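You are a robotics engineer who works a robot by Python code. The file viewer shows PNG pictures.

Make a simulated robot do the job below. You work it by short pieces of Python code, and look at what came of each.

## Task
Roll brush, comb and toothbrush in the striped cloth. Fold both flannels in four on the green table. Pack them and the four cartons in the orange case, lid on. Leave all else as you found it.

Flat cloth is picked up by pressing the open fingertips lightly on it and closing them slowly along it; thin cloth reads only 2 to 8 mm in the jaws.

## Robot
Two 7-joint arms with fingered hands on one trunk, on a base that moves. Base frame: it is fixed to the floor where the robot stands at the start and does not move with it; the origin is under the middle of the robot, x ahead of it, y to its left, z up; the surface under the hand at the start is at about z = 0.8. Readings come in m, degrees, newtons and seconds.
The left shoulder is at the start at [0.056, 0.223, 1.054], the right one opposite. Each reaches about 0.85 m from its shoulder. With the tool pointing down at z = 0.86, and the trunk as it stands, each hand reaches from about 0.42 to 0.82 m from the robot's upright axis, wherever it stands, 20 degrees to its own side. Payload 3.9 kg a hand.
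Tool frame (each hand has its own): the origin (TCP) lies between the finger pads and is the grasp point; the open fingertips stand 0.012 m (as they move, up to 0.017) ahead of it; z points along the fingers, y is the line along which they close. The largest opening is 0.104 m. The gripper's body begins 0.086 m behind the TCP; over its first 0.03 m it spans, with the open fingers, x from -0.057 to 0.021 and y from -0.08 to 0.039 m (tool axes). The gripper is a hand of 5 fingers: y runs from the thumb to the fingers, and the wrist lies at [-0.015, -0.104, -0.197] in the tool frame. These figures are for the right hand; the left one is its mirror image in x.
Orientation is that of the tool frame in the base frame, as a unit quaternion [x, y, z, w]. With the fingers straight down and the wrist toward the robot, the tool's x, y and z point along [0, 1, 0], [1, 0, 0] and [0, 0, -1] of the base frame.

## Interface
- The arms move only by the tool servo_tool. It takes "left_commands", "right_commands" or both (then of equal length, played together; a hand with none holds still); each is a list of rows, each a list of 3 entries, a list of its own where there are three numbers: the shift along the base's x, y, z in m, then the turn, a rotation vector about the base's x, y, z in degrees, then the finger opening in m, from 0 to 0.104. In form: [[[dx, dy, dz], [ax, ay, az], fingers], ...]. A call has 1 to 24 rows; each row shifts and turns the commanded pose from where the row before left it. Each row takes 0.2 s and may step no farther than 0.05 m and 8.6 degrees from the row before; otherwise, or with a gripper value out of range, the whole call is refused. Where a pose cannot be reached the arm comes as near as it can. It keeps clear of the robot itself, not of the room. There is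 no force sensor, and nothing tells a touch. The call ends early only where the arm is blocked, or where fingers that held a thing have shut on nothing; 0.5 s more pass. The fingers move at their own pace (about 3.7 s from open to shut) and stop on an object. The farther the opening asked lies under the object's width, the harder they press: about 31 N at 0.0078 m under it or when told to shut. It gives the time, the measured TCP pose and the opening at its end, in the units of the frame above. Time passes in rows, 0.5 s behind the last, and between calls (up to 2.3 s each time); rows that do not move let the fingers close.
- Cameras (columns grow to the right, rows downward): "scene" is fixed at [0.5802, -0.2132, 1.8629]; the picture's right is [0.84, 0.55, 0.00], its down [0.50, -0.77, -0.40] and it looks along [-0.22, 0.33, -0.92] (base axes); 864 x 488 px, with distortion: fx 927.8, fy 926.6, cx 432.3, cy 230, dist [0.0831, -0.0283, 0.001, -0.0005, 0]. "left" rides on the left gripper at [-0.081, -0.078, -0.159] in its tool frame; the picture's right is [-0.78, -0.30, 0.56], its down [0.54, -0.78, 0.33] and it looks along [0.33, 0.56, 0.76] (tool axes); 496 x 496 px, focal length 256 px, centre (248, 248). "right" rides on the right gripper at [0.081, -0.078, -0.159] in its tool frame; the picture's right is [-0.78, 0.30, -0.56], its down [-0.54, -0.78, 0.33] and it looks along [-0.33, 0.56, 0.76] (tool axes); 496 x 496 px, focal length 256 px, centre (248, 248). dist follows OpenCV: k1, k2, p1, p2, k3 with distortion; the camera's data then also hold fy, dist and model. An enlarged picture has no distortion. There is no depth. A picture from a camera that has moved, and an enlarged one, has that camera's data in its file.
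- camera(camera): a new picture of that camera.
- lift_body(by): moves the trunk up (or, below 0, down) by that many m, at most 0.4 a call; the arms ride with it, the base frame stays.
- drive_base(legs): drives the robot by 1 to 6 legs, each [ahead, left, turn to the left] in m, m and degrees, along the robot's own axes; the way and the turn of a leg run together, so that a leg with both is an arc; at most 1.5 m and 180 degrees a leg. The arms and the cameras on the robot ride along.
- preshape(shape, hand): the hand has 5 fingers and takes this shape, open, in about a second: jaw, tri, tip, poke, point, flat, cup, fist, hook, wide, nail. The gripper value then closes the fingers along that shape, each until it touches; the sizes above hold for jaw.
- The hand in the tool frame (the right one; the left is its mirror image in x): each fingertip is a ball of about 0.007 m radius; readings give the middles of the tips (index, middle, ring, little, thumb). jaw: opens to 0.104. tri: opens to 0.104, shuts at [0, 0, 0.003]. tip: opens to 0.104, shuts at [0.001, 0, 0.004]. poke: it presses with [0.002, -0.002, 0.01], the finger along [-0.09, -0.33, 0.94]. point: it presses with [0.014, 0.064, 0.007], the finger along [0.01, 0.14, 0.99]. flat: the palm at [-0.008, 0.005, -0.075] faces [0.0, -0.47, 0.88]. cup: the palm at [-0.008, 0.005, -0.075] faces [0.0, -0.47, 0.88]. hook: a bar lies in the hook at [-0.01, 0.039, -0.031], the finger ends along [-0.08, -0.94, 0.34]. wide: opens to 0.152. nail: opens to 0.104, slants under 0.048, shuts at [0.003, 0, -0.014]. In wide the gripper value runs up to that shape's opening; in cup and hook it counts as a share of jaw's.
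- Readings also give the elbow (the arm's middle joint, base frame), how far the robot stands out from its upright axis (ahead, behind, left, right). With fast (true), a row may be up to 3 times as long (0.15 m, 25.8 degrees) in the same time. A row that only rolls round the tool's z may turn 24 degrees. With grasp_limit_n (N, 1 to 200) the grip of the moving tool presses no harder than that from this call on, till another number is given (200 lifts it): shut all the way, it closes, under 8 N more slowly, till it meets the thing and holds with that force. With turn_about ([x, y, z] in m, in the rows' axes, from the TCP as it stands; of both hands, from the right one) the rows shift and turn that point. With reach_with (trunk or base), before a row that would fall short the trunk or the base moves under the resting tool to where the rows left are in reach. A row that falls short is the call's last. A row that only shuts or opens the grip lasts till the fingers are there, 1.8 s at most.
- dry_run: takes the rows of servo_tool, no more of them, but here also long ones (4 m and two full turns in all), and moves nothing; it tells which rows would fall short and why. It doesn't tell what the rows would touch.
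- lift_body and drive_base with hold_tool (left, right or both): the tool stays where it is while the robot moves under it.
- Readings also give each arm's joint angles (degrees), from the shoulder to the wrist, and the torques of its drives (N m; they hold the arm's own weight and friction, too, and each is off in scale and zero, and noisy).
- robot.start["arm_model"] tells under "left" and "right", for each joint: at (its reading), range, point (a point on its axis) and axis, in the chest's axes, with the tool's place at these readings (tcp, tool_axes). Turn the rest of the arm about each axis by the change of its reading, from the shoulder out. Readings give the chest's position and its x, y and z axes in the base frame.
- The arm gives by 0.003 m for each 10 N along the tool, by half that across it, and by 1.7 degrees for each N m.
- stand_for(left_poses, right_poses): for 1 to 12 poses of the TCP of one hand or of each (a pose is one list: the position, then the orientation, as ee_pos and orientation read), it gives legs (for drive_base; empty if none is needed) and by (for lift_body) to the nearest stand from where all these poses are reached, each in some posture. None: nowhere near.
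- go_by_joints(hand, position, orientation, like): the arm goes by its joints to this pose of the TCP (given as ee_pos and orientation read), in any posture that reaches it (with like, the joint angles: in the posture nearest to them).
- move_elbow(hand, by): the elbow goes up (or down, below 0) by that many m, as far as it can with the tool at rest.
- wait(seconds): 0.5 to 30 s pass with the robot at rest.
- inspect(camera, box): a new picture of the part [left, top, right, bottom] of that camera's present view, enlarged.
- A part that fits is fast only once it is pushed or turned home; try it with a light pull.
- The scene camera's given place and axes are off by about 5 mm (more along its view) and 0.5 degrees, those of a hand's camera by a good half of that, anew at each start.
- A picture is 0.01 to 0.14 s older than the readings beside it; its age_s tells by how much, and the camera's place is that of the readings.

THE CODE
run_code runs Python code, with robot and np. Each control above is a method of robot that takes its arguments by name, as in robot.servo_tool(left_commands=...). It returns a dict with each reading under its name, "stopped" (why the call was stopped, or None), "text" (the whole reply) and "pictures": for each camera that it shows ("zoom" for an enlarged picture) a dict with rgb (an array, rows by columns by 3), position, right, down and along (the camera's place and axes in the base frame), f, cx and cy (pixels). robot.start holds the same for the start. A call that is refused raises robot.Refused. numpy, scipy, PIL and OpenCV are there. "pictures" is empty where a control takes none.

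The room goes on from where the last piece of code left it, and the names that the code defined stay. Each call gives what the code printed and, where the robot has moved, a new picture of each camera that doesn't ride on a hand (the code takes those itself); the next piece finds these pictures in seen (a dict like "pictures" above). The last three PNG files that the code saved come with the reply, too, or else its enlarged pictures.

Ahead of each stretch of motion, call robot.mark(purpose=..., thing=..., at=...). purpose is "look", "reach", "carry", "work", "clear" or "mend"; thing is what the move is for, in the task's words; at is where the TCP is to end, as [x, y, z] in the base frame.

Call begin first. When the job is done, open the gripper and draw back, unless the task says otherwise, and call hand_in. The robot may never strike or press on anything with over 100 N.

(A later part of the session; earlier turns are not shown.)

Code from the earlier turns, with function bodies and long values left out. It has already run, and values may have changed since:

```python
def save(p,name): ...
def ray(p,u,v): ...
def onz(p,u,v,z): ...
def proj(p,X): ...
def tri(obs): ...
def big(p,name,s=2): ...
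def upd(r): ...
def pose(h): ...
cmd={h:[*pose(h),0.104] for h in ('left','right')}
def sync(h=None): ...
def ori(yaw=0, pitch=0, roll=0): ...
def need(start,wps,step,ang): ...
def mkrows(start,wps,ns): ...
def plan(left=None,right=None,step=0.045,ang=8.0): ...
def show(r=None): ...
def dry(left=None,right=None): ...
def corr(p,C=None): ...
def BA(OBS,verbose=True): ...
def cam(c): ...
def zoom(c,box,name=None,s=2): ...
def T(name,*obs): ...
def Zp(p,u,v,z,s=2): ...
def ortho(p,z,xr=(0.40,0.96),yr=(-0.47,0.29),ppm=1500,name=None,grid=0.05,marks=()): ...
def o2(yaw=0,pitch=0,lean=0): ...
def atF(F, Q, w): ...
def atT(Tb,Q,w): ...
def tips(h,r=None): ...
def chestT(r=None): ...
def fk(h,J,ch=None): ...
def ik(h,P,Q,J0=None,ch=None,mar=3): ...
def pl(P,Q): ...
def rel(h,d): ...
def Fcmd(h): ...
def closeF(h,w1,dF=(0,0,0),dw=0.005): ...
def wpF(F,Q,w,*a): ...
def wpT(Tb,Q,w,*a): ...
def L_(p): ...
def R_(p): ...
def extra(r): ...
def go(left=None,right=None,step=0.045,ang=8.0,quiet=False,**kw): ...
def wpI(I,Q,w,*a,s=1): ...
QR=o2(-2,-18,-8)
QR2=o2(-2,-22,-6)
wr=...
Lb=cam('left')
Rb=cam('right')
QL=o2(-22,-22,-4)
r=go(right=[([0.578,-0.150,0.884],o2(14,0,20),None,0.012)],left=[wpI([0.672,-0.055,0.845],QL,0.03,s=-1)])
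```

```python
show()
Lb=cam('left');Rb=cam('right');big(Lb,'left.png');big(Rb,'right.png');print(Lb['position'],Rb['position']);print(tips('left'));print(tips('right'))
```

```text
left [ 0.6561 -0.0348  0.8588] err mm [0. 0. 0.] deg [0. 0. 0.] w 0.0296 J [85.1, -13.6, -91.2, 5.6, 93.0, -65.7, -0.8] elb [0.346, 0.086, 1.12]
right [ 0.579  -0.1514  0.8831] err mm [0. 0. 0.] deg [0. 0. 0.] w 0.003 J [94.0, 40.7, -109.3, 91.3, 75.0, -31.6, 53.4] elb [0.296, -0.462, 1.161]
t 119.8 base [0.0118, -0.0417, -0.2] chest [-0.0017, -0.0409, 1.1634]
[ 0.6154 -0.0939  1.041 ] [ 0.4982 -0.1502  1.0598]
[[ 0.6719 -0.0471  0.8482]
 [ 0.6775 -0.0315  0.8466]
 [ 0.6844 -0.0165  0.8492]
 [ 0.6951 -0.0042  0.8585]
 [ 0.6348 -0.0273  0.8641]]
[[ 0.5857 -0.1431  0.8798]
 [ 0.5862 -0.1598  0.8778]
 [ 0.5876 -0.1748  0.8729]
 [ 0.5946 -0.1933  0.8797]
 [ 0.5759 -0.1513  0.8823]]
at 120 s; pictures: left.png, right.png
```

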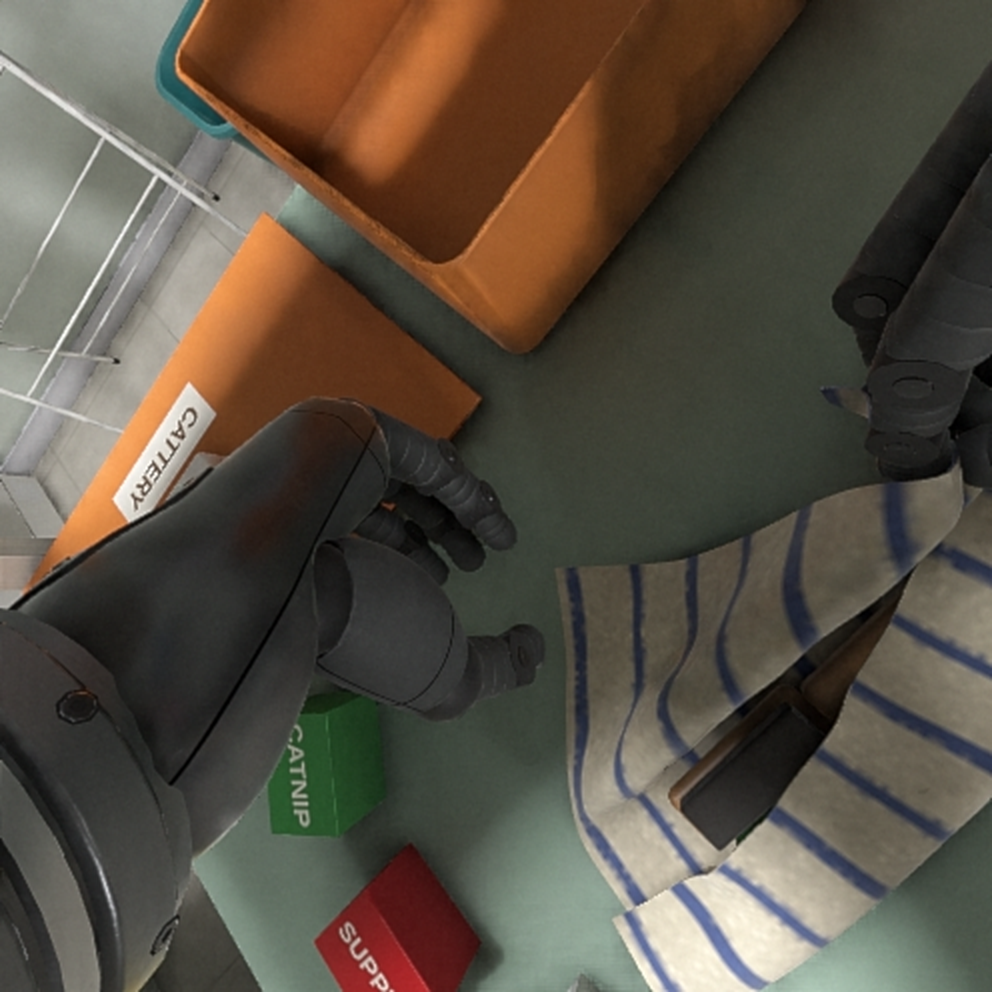

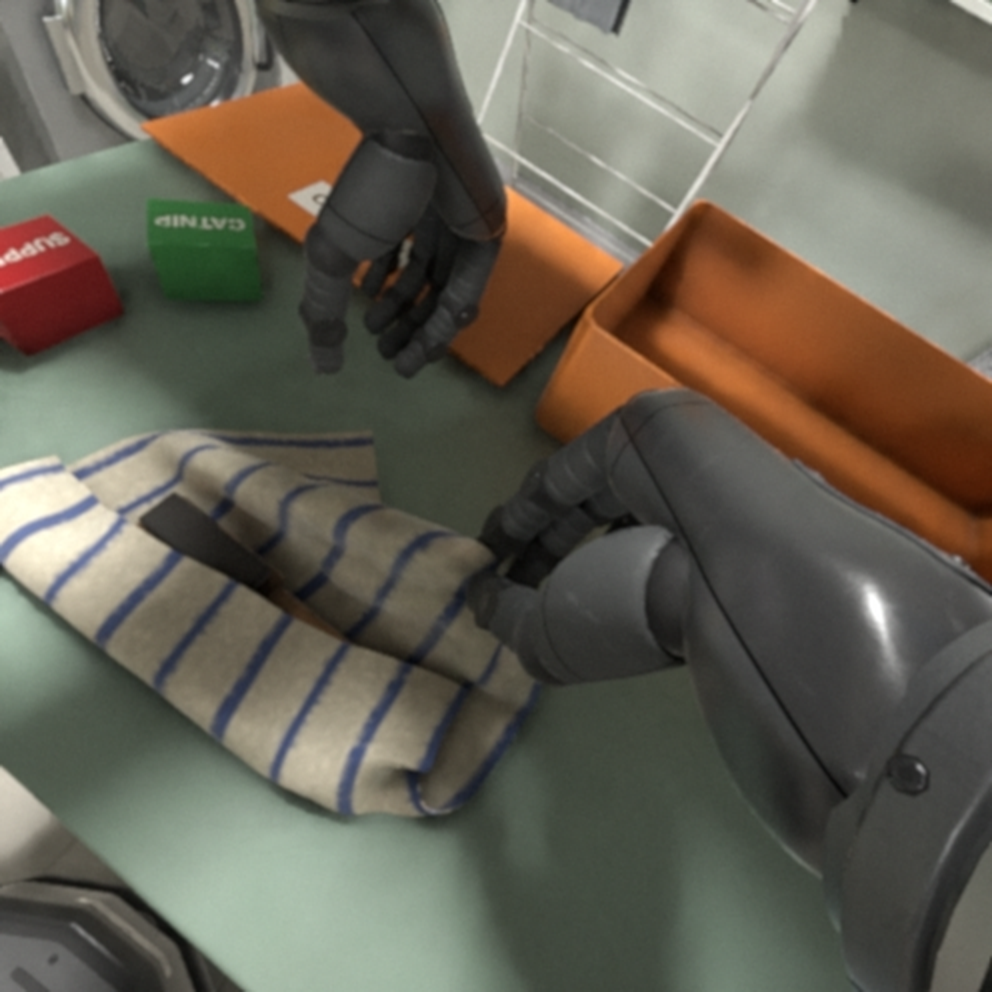

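```python
T('s0',(Lb,558,568,2),(Rb,373,432,2));T('s1',(Lb,635,565,2),(Rb,379,485,2));T('s4',(Lb,805,507,2),(Rb,382,508,2));T('s5',(Lb,893,483,2),(Rb,452,535,2))
for n,(u,v) in dict(s1=(635,565),s2=(690,558),s3=(746,537),s4=(805,507)).items():
    print(n,[Zp(Lb,u,v,z).round(4).tolist() for z in (0.801,0.815,0.83,0.845,0.86)])
Zd=zoom('left',[270,200,496,426],'z1.png');Ze=zoom('right',[60,180,280,400],'z2.png')
```

```text
s0 [ 0.6548 -0.0442  0.8012] [[0.1, -0.2], [-0.2, -0.1]]
s1 [ 0.6288 -0.069   0.7994] [[0.2, -0.7], [-0.5, -0.2]]
s4 [ 0.5918 -0.1103  0.8743] [[-0.3, 21.8], [15.7, 0.2]]
s5 [ 0.5878 -0.1331  0.8857] [[-1.1, 5.2], [3.5, 0.3]]
s1 [[0.6285, -0.0686, 0.801], [0.6278, -0.0701, 0.815], [0.627, -0.0717, 0.83], [0.6262, -0.0733, 0.845], [0.6255, -0.0749, 0.86]]
s2 [[0.6127, -0.0864, 0.801], [0.6129, -0.0868, 0.815], [0.6131, -0.0873, 0.83], [0.6133, -0.0878, 0.845], [0.6135, -0.0883, 0.86]]
s3 [[0.6013, -0.1079, 0.801], [0.6021, -0.1071, 0.815], [0.603, -0.1062, 0.83], [0.604, -0.1054, 0.845], [0.6049, -0.1045, 0.86]]
s4 [[0.592, -0.1316, 0.801], [0.5934, -0.1294, 0.815], [0.5949, -0.1271, 0.83], [0.5964, -0.1248, 0.845], [0.5979, -0.1225, 0.86]]
at 120 s; pictures: z1.png, z2.png
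```

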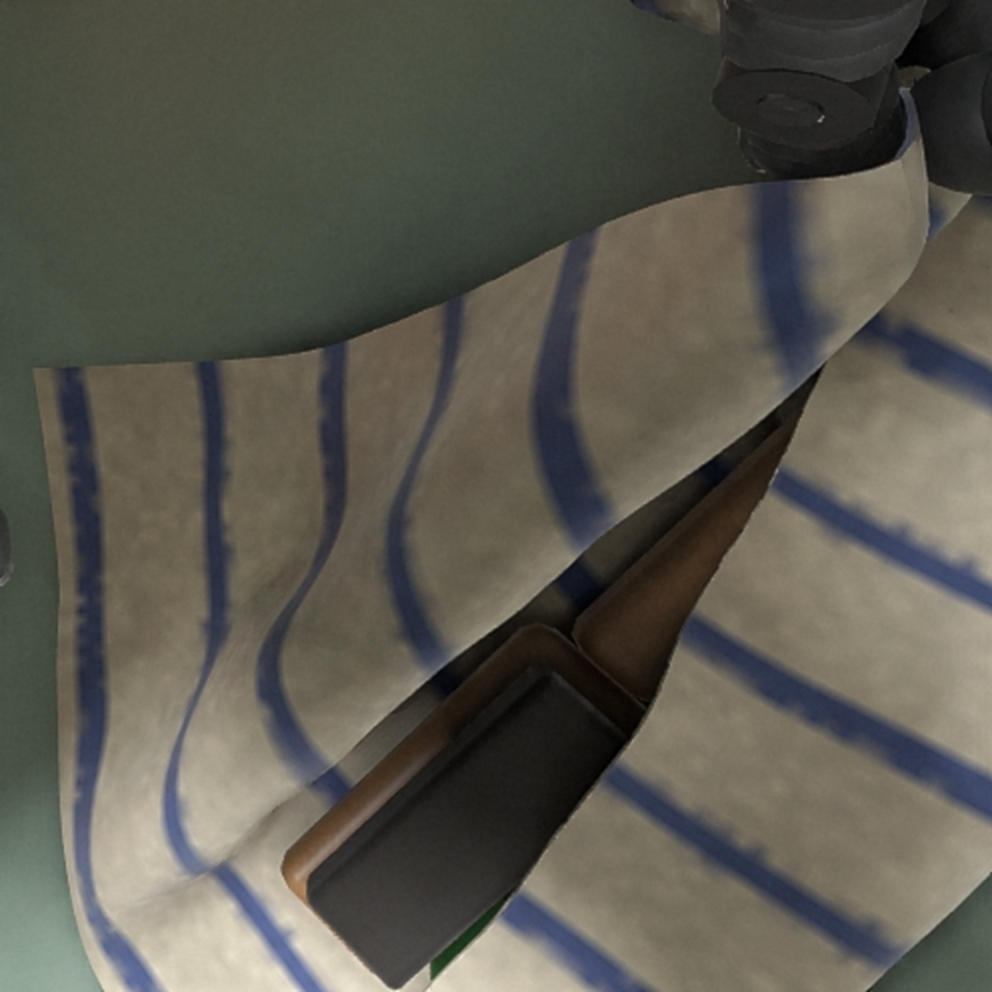

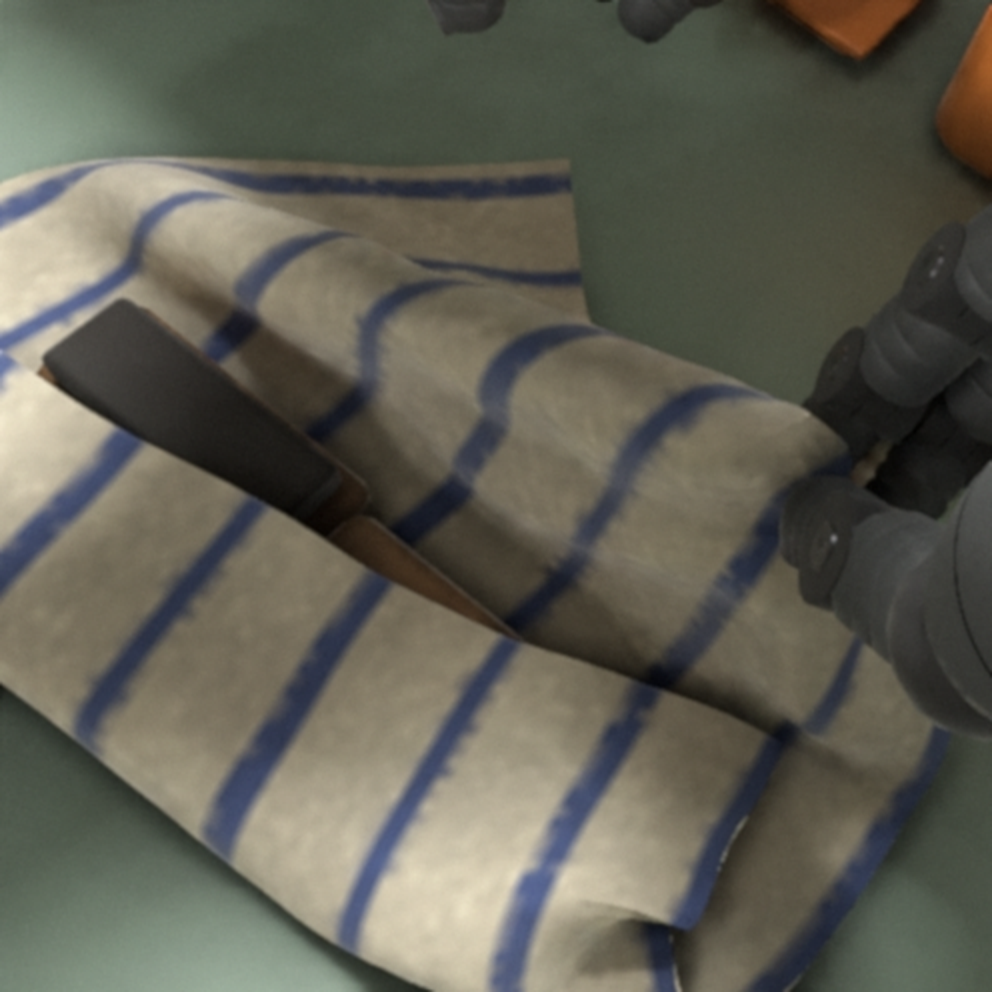

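```python
QL=o2(-45,2.5,0);wL=0.045
robot.mark(purpose="reach",thing="striped cloth",at=list(atT([0.632,-0.048,0.8075],QL,wL)))
r=go(left=[wpT([0.633,-0.045,0.835],o2(-38,-3,-1),wL),wpT([0.632,-0.048,0.815],QL,wL),wpT([0.632,-0.048,0.8068],QL,wL,0.004)])
print(tips('left'))
Lb=cam('left');big(Lb,'left.png')
```

```text
left [ 0.6515 -0.069   0.8136] err mm [-1.2 -0.3  2.5] deg [-0.  -0.2  0. ] w 0.0443 J [77.6, 8.0, -91.5, 49.8, 82.7, -37.9, -3.2] elb [0.351, 0.209, 1.075]
right [ 0.5785 -0.1521  0.8834] err mm [-0.5 -0.7  0.3] deg [0. 0. 0.] w 0.003 J [94.1, 40.8, -109.3, 91.3, 75.1, -31.6, 53.3] elb [0.296, -0.463, 1.161]
t 122.4 base [0.0118, -0.0417, -0.2] chest [-0.0027, -0.0409, 1.1629]
[[ 0.668  -0.0946  0.8108]
 [ 0.6801 -0.0817  0.8103]
 [ 0.6919 -0.07    0.8148]
 [ 0.7034 -0.0618  0.8275]
 [ 0.6301 -0.0465  0.8084]]
at 122 s; pictures: scene, left.png
```

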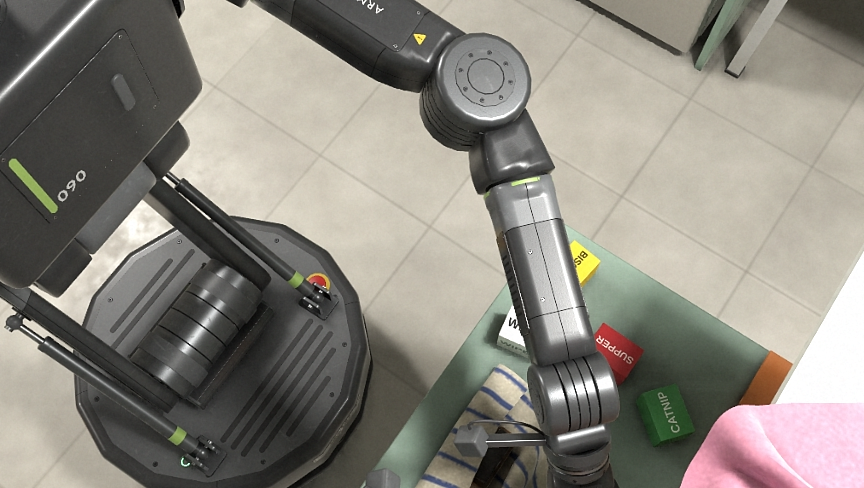

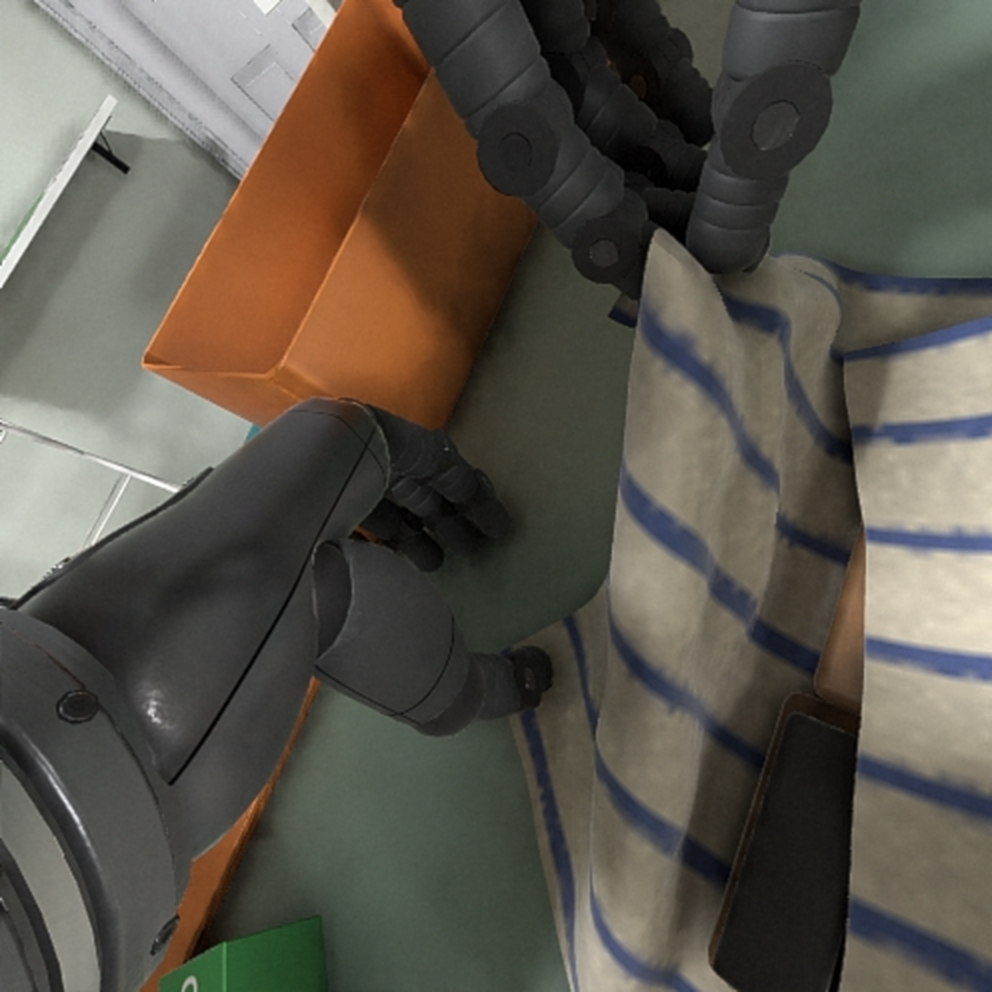

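```python
QL=o2(-68,2.5,0)
robot.mark(purpose="work",thing="striped cloth",at=list(atT([0.657,0.004,0.8072],QL,wL)))
r=go(left=[wpT([0.648,-0.024,0.8072],o2(-56,2.5,0),wL,0.01),wpT([0.657,0.004,0.8072],QL,wL,0.01)],right=[([0.60,-0.148,0.876],o2(12,0,17),None),([0.620,-0.143,0.862],o2(10,0,14),None)])
print(tips('left'))
Lb=cam('left');Rb=cam('right');big(Lb,'left.png');big(Rb,'right.png')
```

```text
left [ 0.6677 -0.0238  0.8132] err mm [-0.3 -0.6  1.7] deg [0.2 0.1 0.1] w 0.0458 J [75.9, -0.1, -73.7, 18.8, 104.5, -56.4, -63.3] elb [0.351, 0.163, 1.072]
right [ 0.6203 -0.1419  0.862 ] err mm [0.3 1.1 0. ] deg [0.2 0.3 0.2] w 0.003 J [92.2, 32.1, -109.5, 80.8, 70.7, -35.1, 57.0] elb [0.323, -0.421, 1.152]
t 125.0 base [0.0118, -0.0417, -0.2] chest [-0.002, -0.0409, 1.1628]
[[ 0.6729 -0.0538  0.8102]
 [ 0.6891 -0.0466  0.8097]
 [ 0.7045 -0.0404  0.8142]
 [ 0.7184 -0.0375  0.8268]
 [ 0.6564  0.0064  0.8093]]
at 125 s; pictures: scene, left.png, right.png
```

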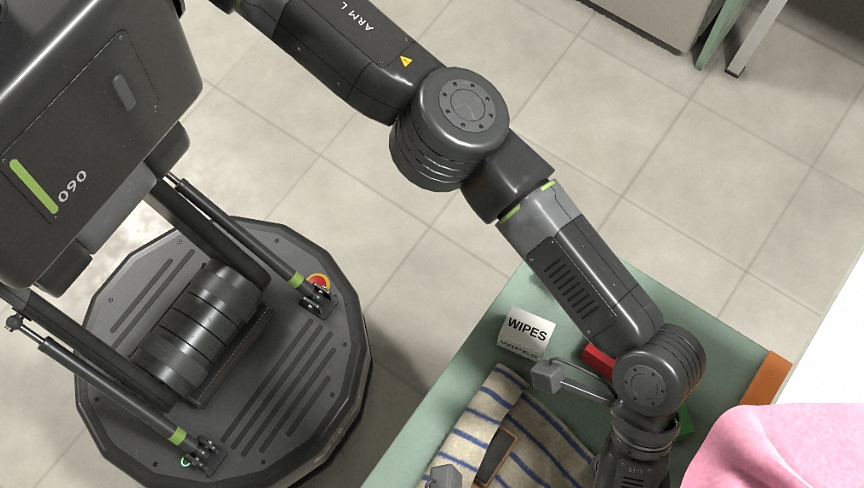

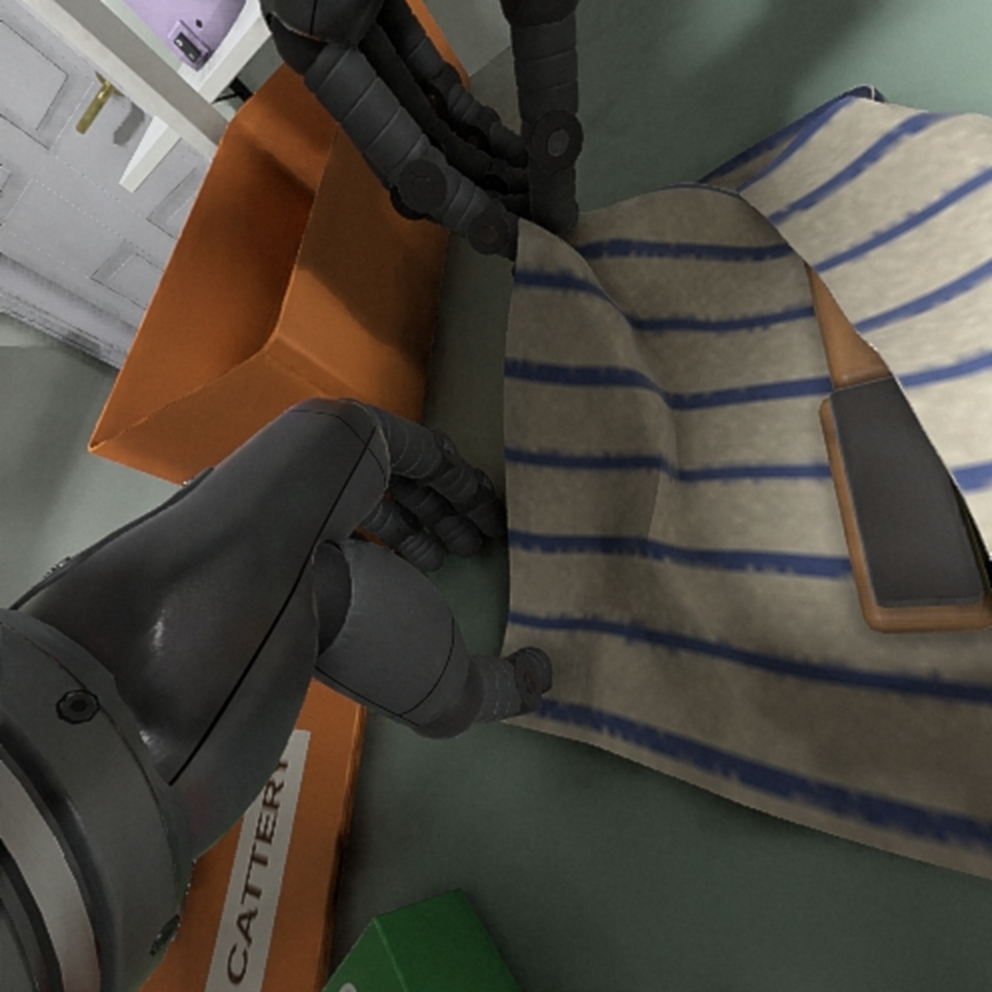

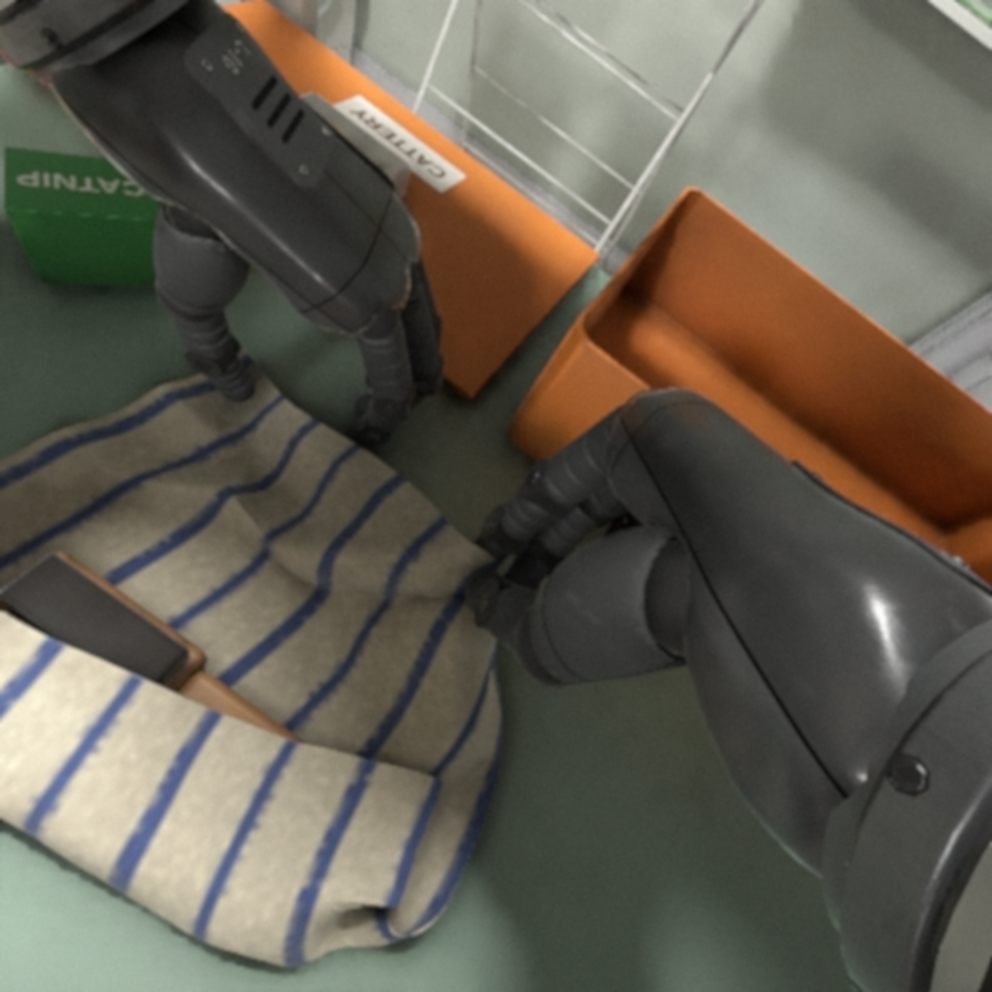

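```python
for n,a,b in (('s1',(510,620),(280,397)),('s2',(508,540),(313,421)),('s3',(505,456),(354,447)),('s4',(504,368),(399,478)),('s5',(514,275),(445,520))):
    T(n,(Lb,*a,2),(Rb,*b,2))
```

```text
s1 [ 0.6648 -0.0131  0.8127] [[0.7, -0.1], [0.3, -0.4]]
s2 [ 0.6565 -0.0383  0.827 ] [[1.2, -0.1], [0.5, -0.8]]
s3 [ 0.6496 -0.0641  0.8408] [[1.1, -0.1], [0.5, -0.8]]
s4 [ 0.6417 -0.0898  0.8548] [[1.1, -0.1], [0.5, -0.8]]
s5 [ 0.6304 -0.115   0.8676] [[0.6, -0.1], [0.3, -0.4]]
at 125 s; pictures: none, as the robot has not moved
```

```python
QL2=o2(-50,2.5,0)
pl_=cmd['left'][0].copy()
wl=[(pl_,None,None),wpT([0.655,0.004,0.816],o2(-62,2.5,0),wL),wpT([0.645,0.002,0.814],o2(-54,2.5,0),wL),wpT([0.645,0.002,0.8072],QL2,wL,0.004),(None,None,None)]
wr=[([0.632,-0.148,0.828],o2(10,0,12),None,0.012),(None,None,None),(None,None,None),(None,None,None),([0.607,-0.136,0.873],o2(12,0,16),None,0.014)]
r=go(left=wl,right=wr)
print(tips('left'))
Lb=cam('left');Rb=cam('right');big(Lb,'left.png');big(Rb,'right.png')
```

```text
left [ 0.6623 -0.0202  0.8138] err mm [-1.6  0.3  2.3] deg [ 0.   0.1 -0.3] w 0.0446 J [76.1, 11.9, -86.6, 46.3, 92.8, -41.1, -22.9] elb [0.347, 0.231, 1.071]
right [ 0.6069 -0.1353  0.8731] err mm [-0.1  0.7  0.1] deg [ 0.  -0.1  0.2] w 0.003 J [92.8, 33.9, -108.9, 84.2, 71.6, -34.4, 56.2] elb [0.317, -0.43, 1.157]
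t 127.8 base [0.0118, -0.0417, -0.2] chest [-0.0027, -0.0406, 1.1641]
[[ 0.6763 -0.0473  0.8109]
 [ 0.6895 -0.0355  0.8103]
 [ 0.7024 -0.025   0.8148]
 [ 0.7147 -0.018   0.8274]
 [ 0.6426  0.0039  0.8097]]
at 128 s; pictures: scene, left.png, right.png
```

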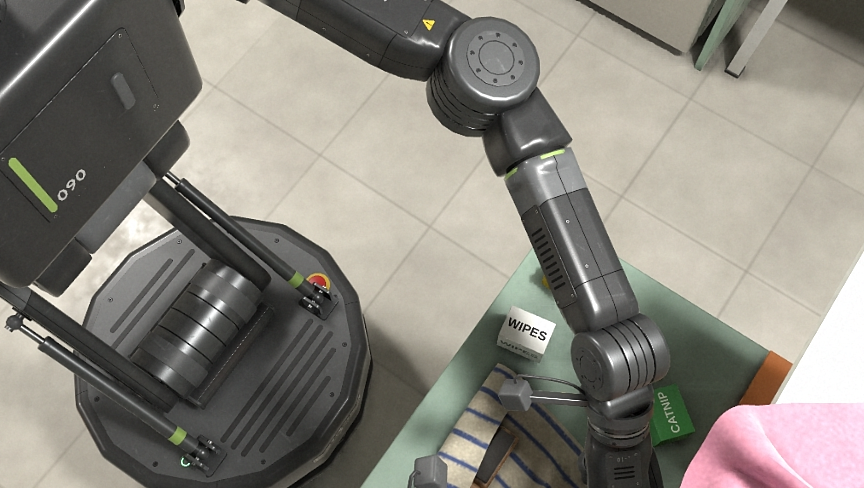

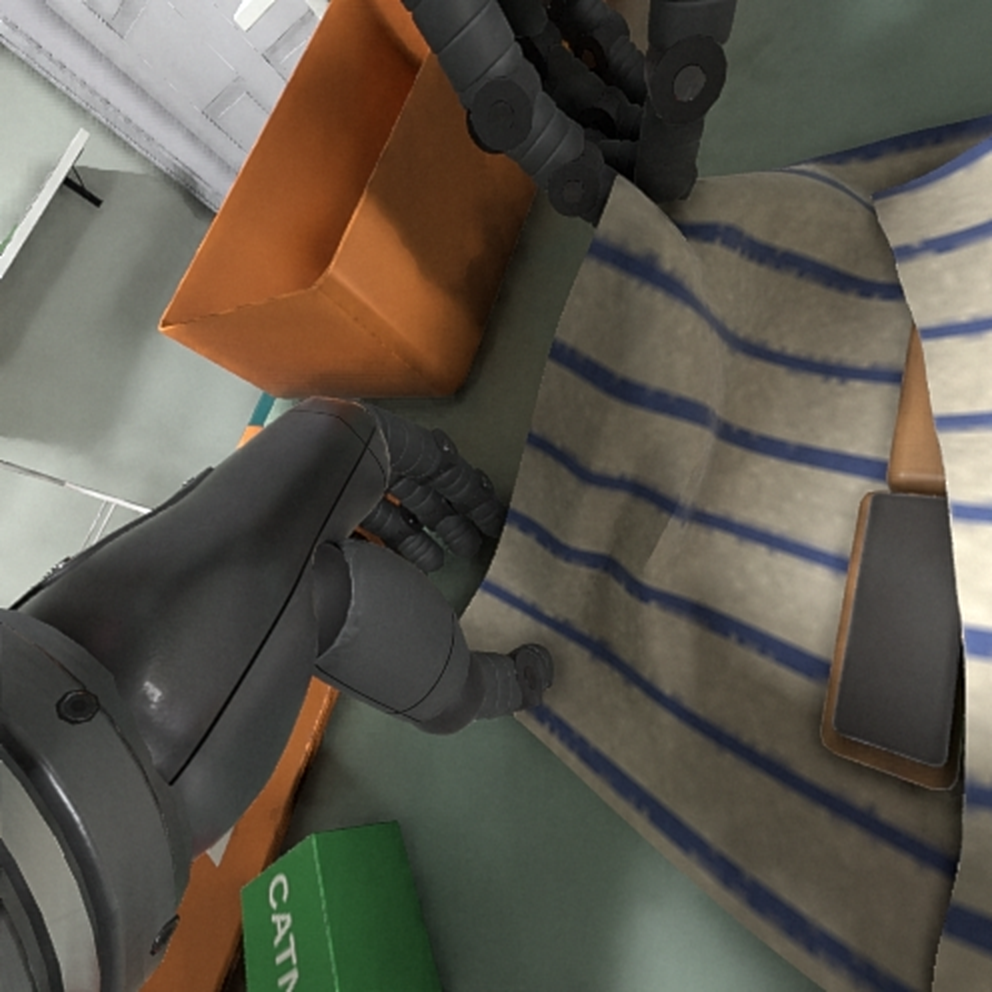

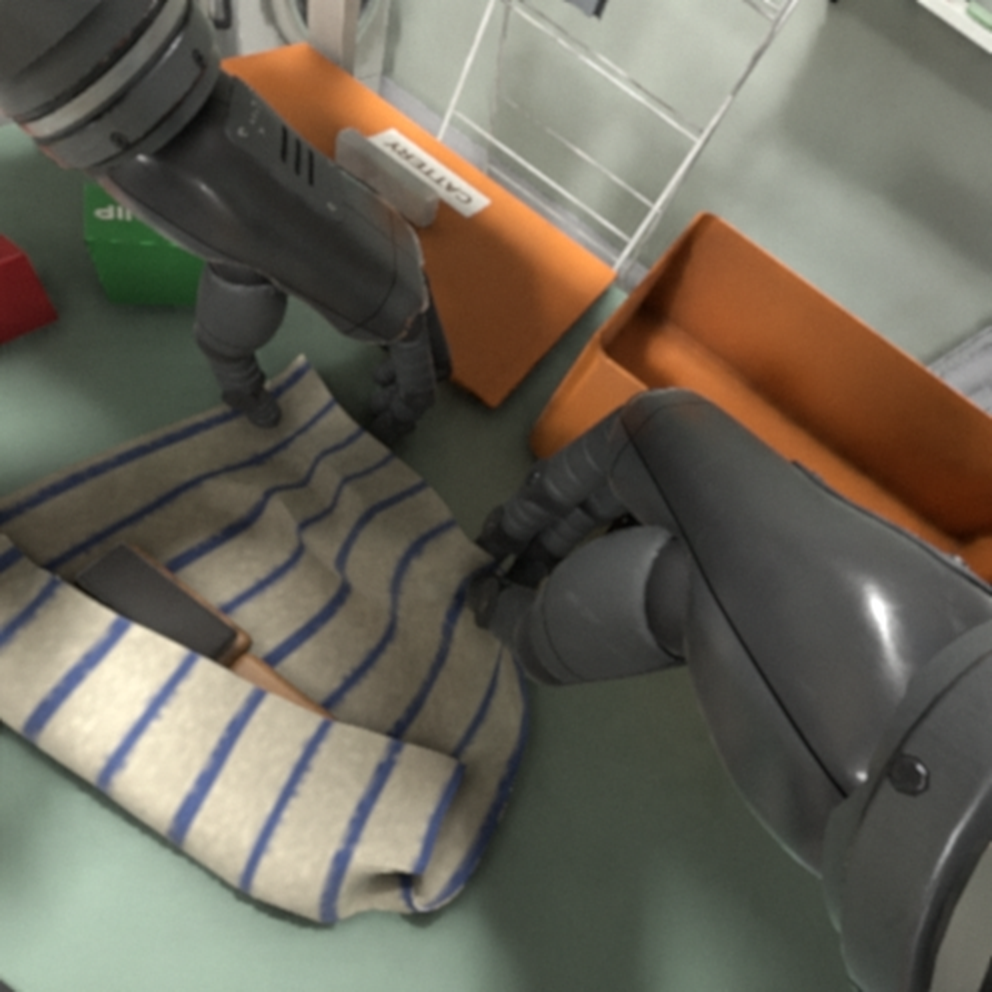

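```python
for n,a,b in (('s1',(483,581),(333,403)),('s2',(508,515),(362,429)),('s3',(528,436),(394,455)),('s4',(553,345),(428,484))):
    T(n,(Lb,*a,2),(Rb,*b,2))
print(Zp(Rb,302,353,0.803))
```

```text
s1 [ 0.665  -0.0214  0.8238] [[1.1, 0.1], [0.3, -0.8]]
s2 [ 0.6564 -0.0452  0.8324] [[0.4, 0.0], [0.1, -0.2]]
s3 [ 0.6463 -0.0693  0.8468] [[0.5, 0.0], [0.2, -0.3]]
s4 [ 0.6344 -0.0923  0.8629] [[0.2, 0.0], [0.1, -0.1]]
[0.6926 0.0221 0.803 ]
at 128 s; pictures: none, as the robot has not moved
```

```python
ws=[0.04,0.035,0.03,0.025,0.02,0.015,0.01,0.005,0.0]
wl=[wpT([0.645,0.002,0.8076+(0.002 if w<0.012 else 0)],o2(-50+i,2.5-0.3*i,0),w) for i,w in enumerate(ws)]
wr=[([0.607+0.0005*i,-0.136+0.0007*i,0.873-0.0008*i],None,None) for i in range(len(ws))]
robot.mark(purpose="work",thing="striped cloth",at=[0.60,0.0,0.87])
r=go(left=wl+[(None,None,0.0)],right=wr+[(None,None,None)],grasp_limit_n=15)
print(r['left_fingertips'])
r=go(left=[([0.643,-0.001,0.835],o2(-36,0,-3),None,0.01),([0.622,0.002,0.868],o2(-24,2,-6),None,0.014)],right=[([0.609,-0.140,0.869],o2(11,0,14),None),([0.604,-0.149,0.872],o2(10,2,12),None)])
Lb=cam('left');Rb=cam('right');big(Lb,'left.png');big(Rb,'right.png')
```

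```text
left [ 0.6491 -0.0021  0.8137] err mm [-1.1  0.6  1.1] deg [-0.1  0.2 -0.2] w 0.0 J [78.2, 16.7, -91.9, 56.4, 83.0, -40.2, -1.9] elb [0.3439, 0.258, 1.082]
right [ 0.6111 -0.1297  0.8668] err mm [0.1 0.7 0.2] deg [ 0.  -0.1  0.2] w 0.003 J [91.9, 32.6, -108.7, 82.6, 71.5, -34.0, 56.0] elb [0.321, -0.424, 1.152]
t 130.6 base [0.0118, -0.0417, -0.2] chest [-0.0023, -0.0406, 1.1641]
[[-0.0063, 0.0014, 0.004], [0.0104, 0.0023, 0.0052], [0.0276, -0.0006, 0.0012], [0.0428, 0.0021, -0.0124], [0.0013, -0.0099, 0.0043]]
left [0.6204 0.0026 0.8679] err mm [-1.6  0.6 -0.1] deg [-0.4 -0.  -0. ] w 0.0 J [84.0, 25.7, -94.8, 77.7, 64.8, -43.8, 40.5] elb [0.335, 0.307, 1.115]
right [ 0.6041 -0.1465  0.8734] err mm [0.1 2.5 1.4] deg [ 0.4 -0.   0.2] w 0.0029 J [94.2, 35.1, -110.6, 88.4, 61.5, -36.8, 65.6] elb [0.314, -0.436, 1.162]
t 132.6 base [0.0118, -0.0417, -0.2] chest [-0.0021, -0.0402, 1.1634]
at 133 s; pictures: scene, left.png, right.png
```

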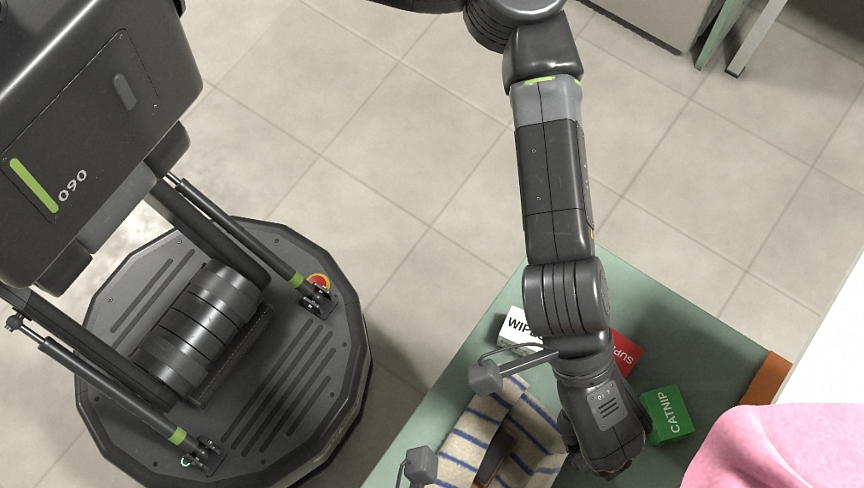

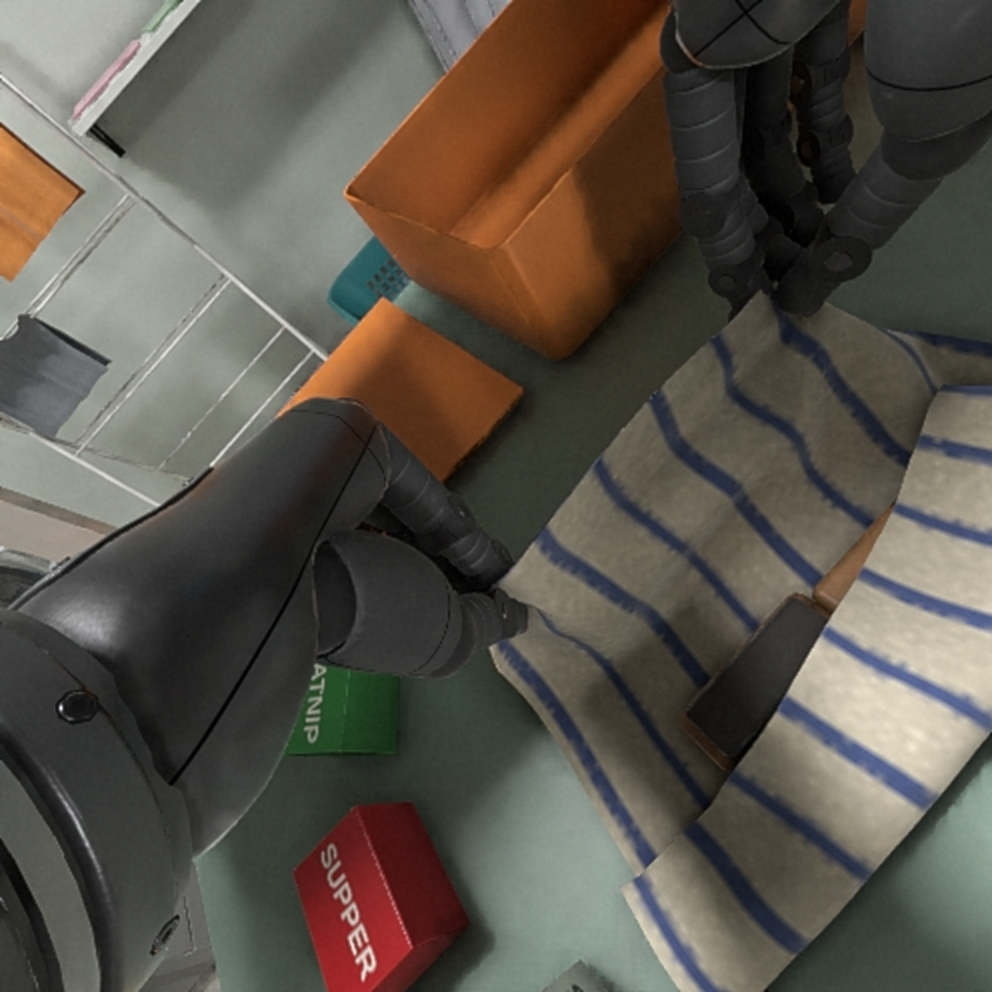

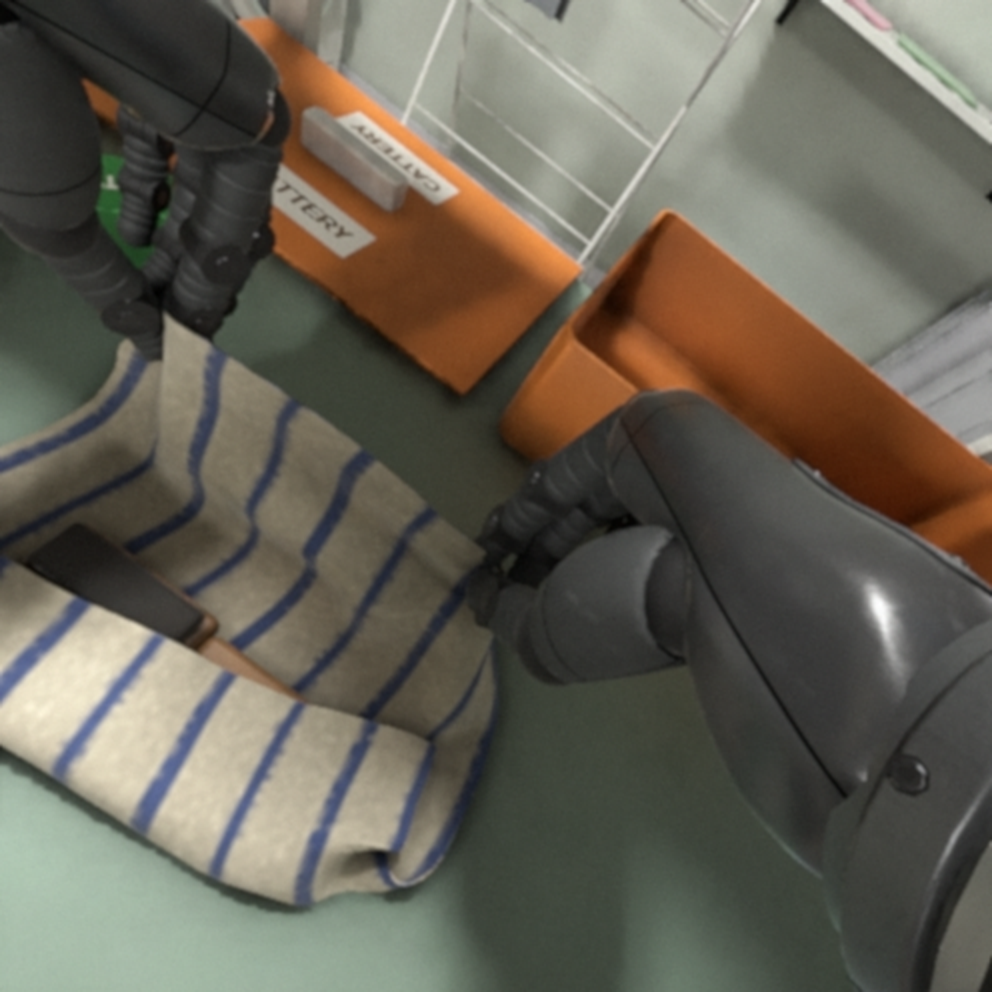

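```python
wl=[([0.592,0.003,0.890],o2(-20,8,-6),None),([0.555,0.005,0.899],o2(-16,17,-7),None),([0.515,0.007,0.889],o2(-14,28,-7),None),([0.488,0.008,0.865],o2(-13,37,-7),None),([0.476,0.008,0.838],o2(-13,42,-7),None)]
wr=[([0.585,-0.142,0.895],o2(10,8,11),None),([0.548,-0.142,0.905],o2(10,17,10),None),([0.503,-0.141,0.895],o2(9,28,9),None),([0.472,-0.140,0.867],o2(9,37,9),None),([0.460,-0.140,0.836],o2(9,42,9),None)]
d=dry(left=wl,right=wr)
if 'every row' in d['text']:
    robot.mark(purpose="work",thing="striped cloth",at=wr[-1][0])
    r=go(left=wl,right=wr,step=0.016)
    Lb=cam('left');Rb=cam('right');big(Lb,'left.png');big(Rb,'right.png');Zc=zoom('scene',[380,340,640,488],'z3.png')
```

```text
every row is in reach
left fingertips at the last pose, as now bent (base frame): [[0.475, 0.005, 0.836], [0.482, 0.019, 0.834], [0.483, 0.036, 0.835], [0.482, 0.053, 0.844], [0.471, 0.012, 0.829]]
right fingertips at the last pose, as now bent (base frame): [[0.469, -0.132, 0.84], [0.467, -0.149, 0.836], [0.47, -0.165, 0.834], [0.467, -0.183, 0.843], [0.457, -0.139, 0.834]]
left [0.475  0.0096 0.8384] err mm [-1.   1.6  0.4] deg [ 0.2 -0.1 -0.1] w 0.0 J [50.6, 41.1, -93.8, 117.7, -37.2, -62.3, 102.6] elb [0.227, 0.383, 0.987]
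right [ 0.4599 -0.1389  0.8367] err mm [-0.1  1.1  0.7] deg [0.3 0.1 0.1] w 0.0029 J [59.5, 48.0, -107.3, 121.6, -40.6, -66.7, 115.0] elb [0.227, -0.494, 1.03]
t 137.0 base [0.0118, -0.0417, -0.2] chest [-0.0042, -0.0401, 1.1638]
at 139 s; pictures: scene, left.png, right.png, z3.png
```

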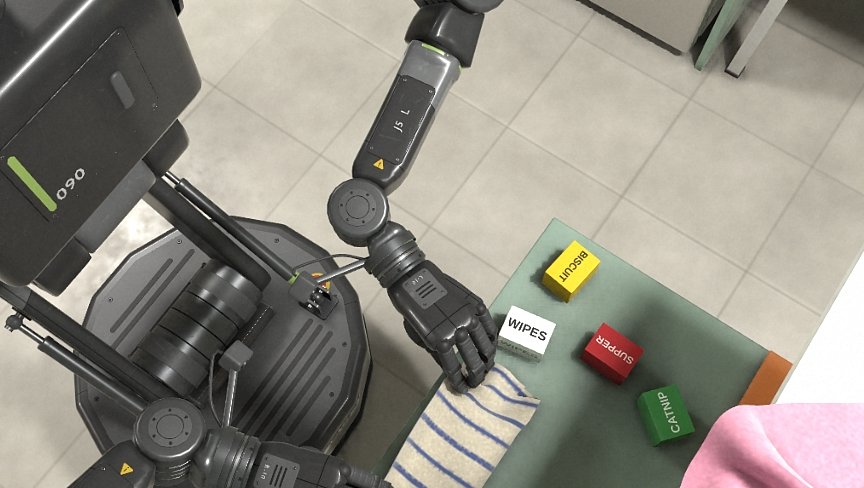

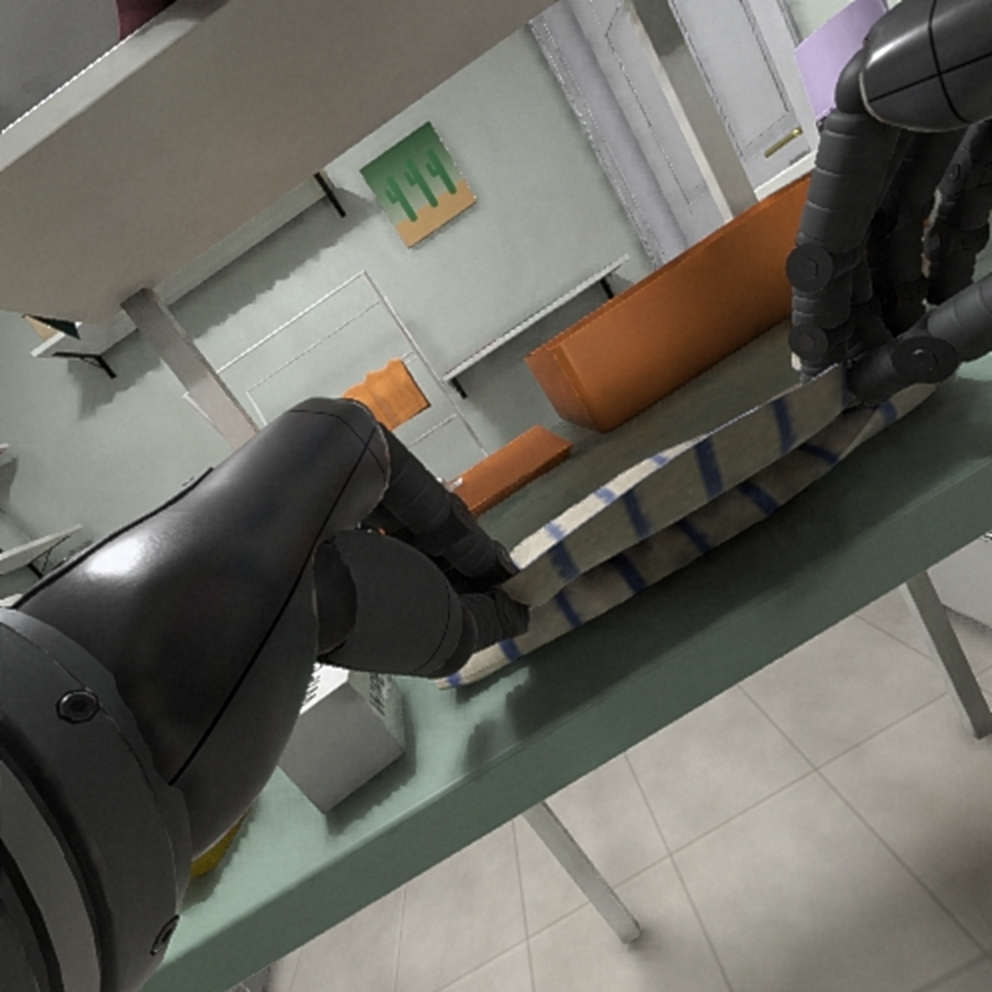

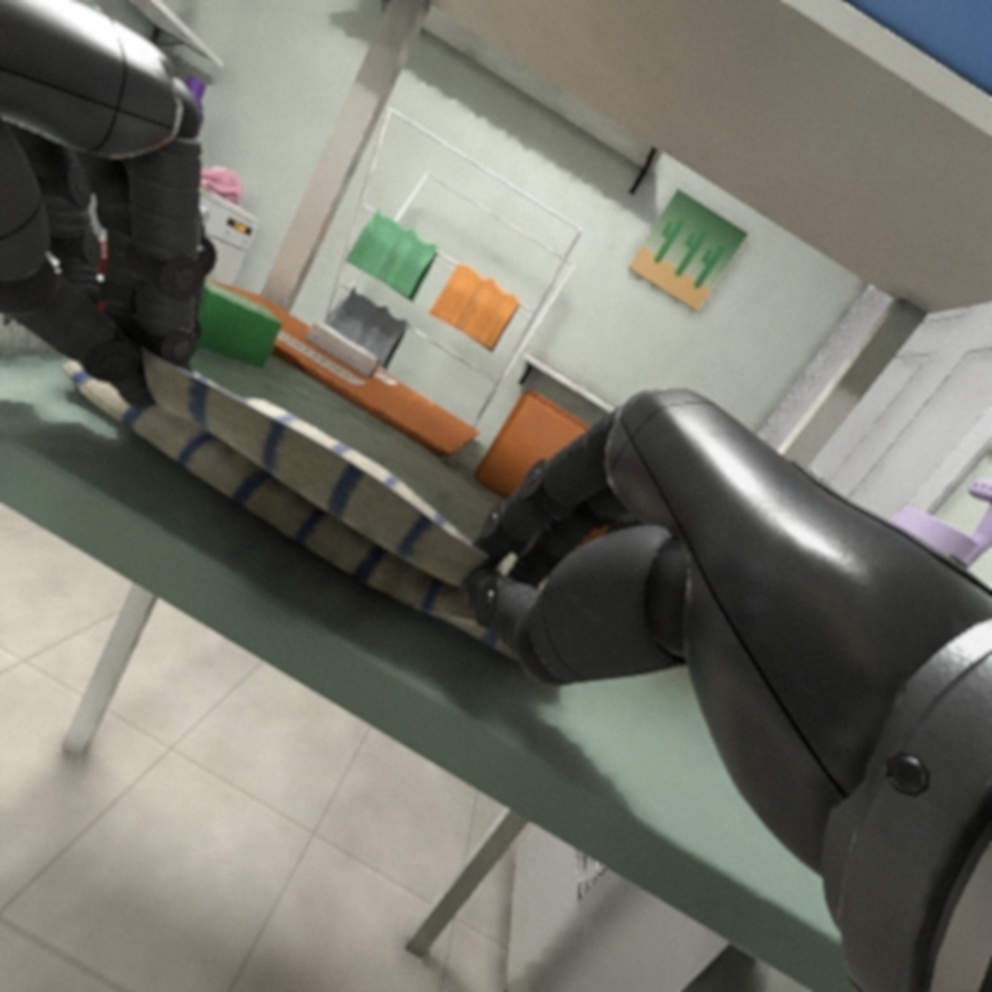

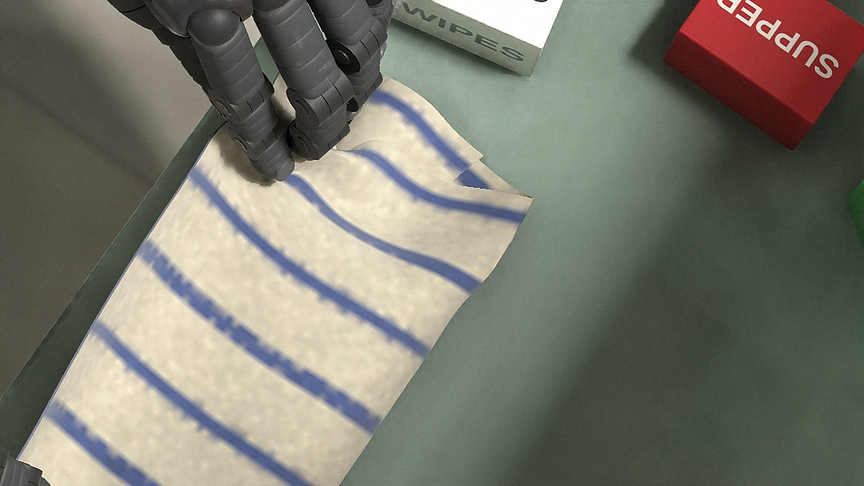

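```python
show()
pl=cam('left'); pr=cam('right'); ps=cam('scene')
big(pl,'l.png'); big(pr,'r.png'); big(ps,'s.png')
```

```text
left [0.475  0.0096 0.8384] err mm [-1.   1.6  0.4] deg [ 0.2 -0.1 -0.1] w 0.0 J [50.6, 41.1, -93.8, 117.7, -37.2, -62.3, 102.6] elb [0.227, 0.383, 0.987]
right [ 0.4599 -0.1389  0.8367] err mm [-0.1  1.1  0.7] deg [0.3 0.1 0.1] w 0.0029 J [59.5, 48.0, -107.3, 121.6, -40.6, -66.7, 115.0] elb [0.227, -0.494, 1.03]
t 137.0 base [0.0118, -0.0417, -0.2] chest [-0.0042, -0.0401, 1.1638]
at 139 s; pictures: l.png, r.png, s.png
```

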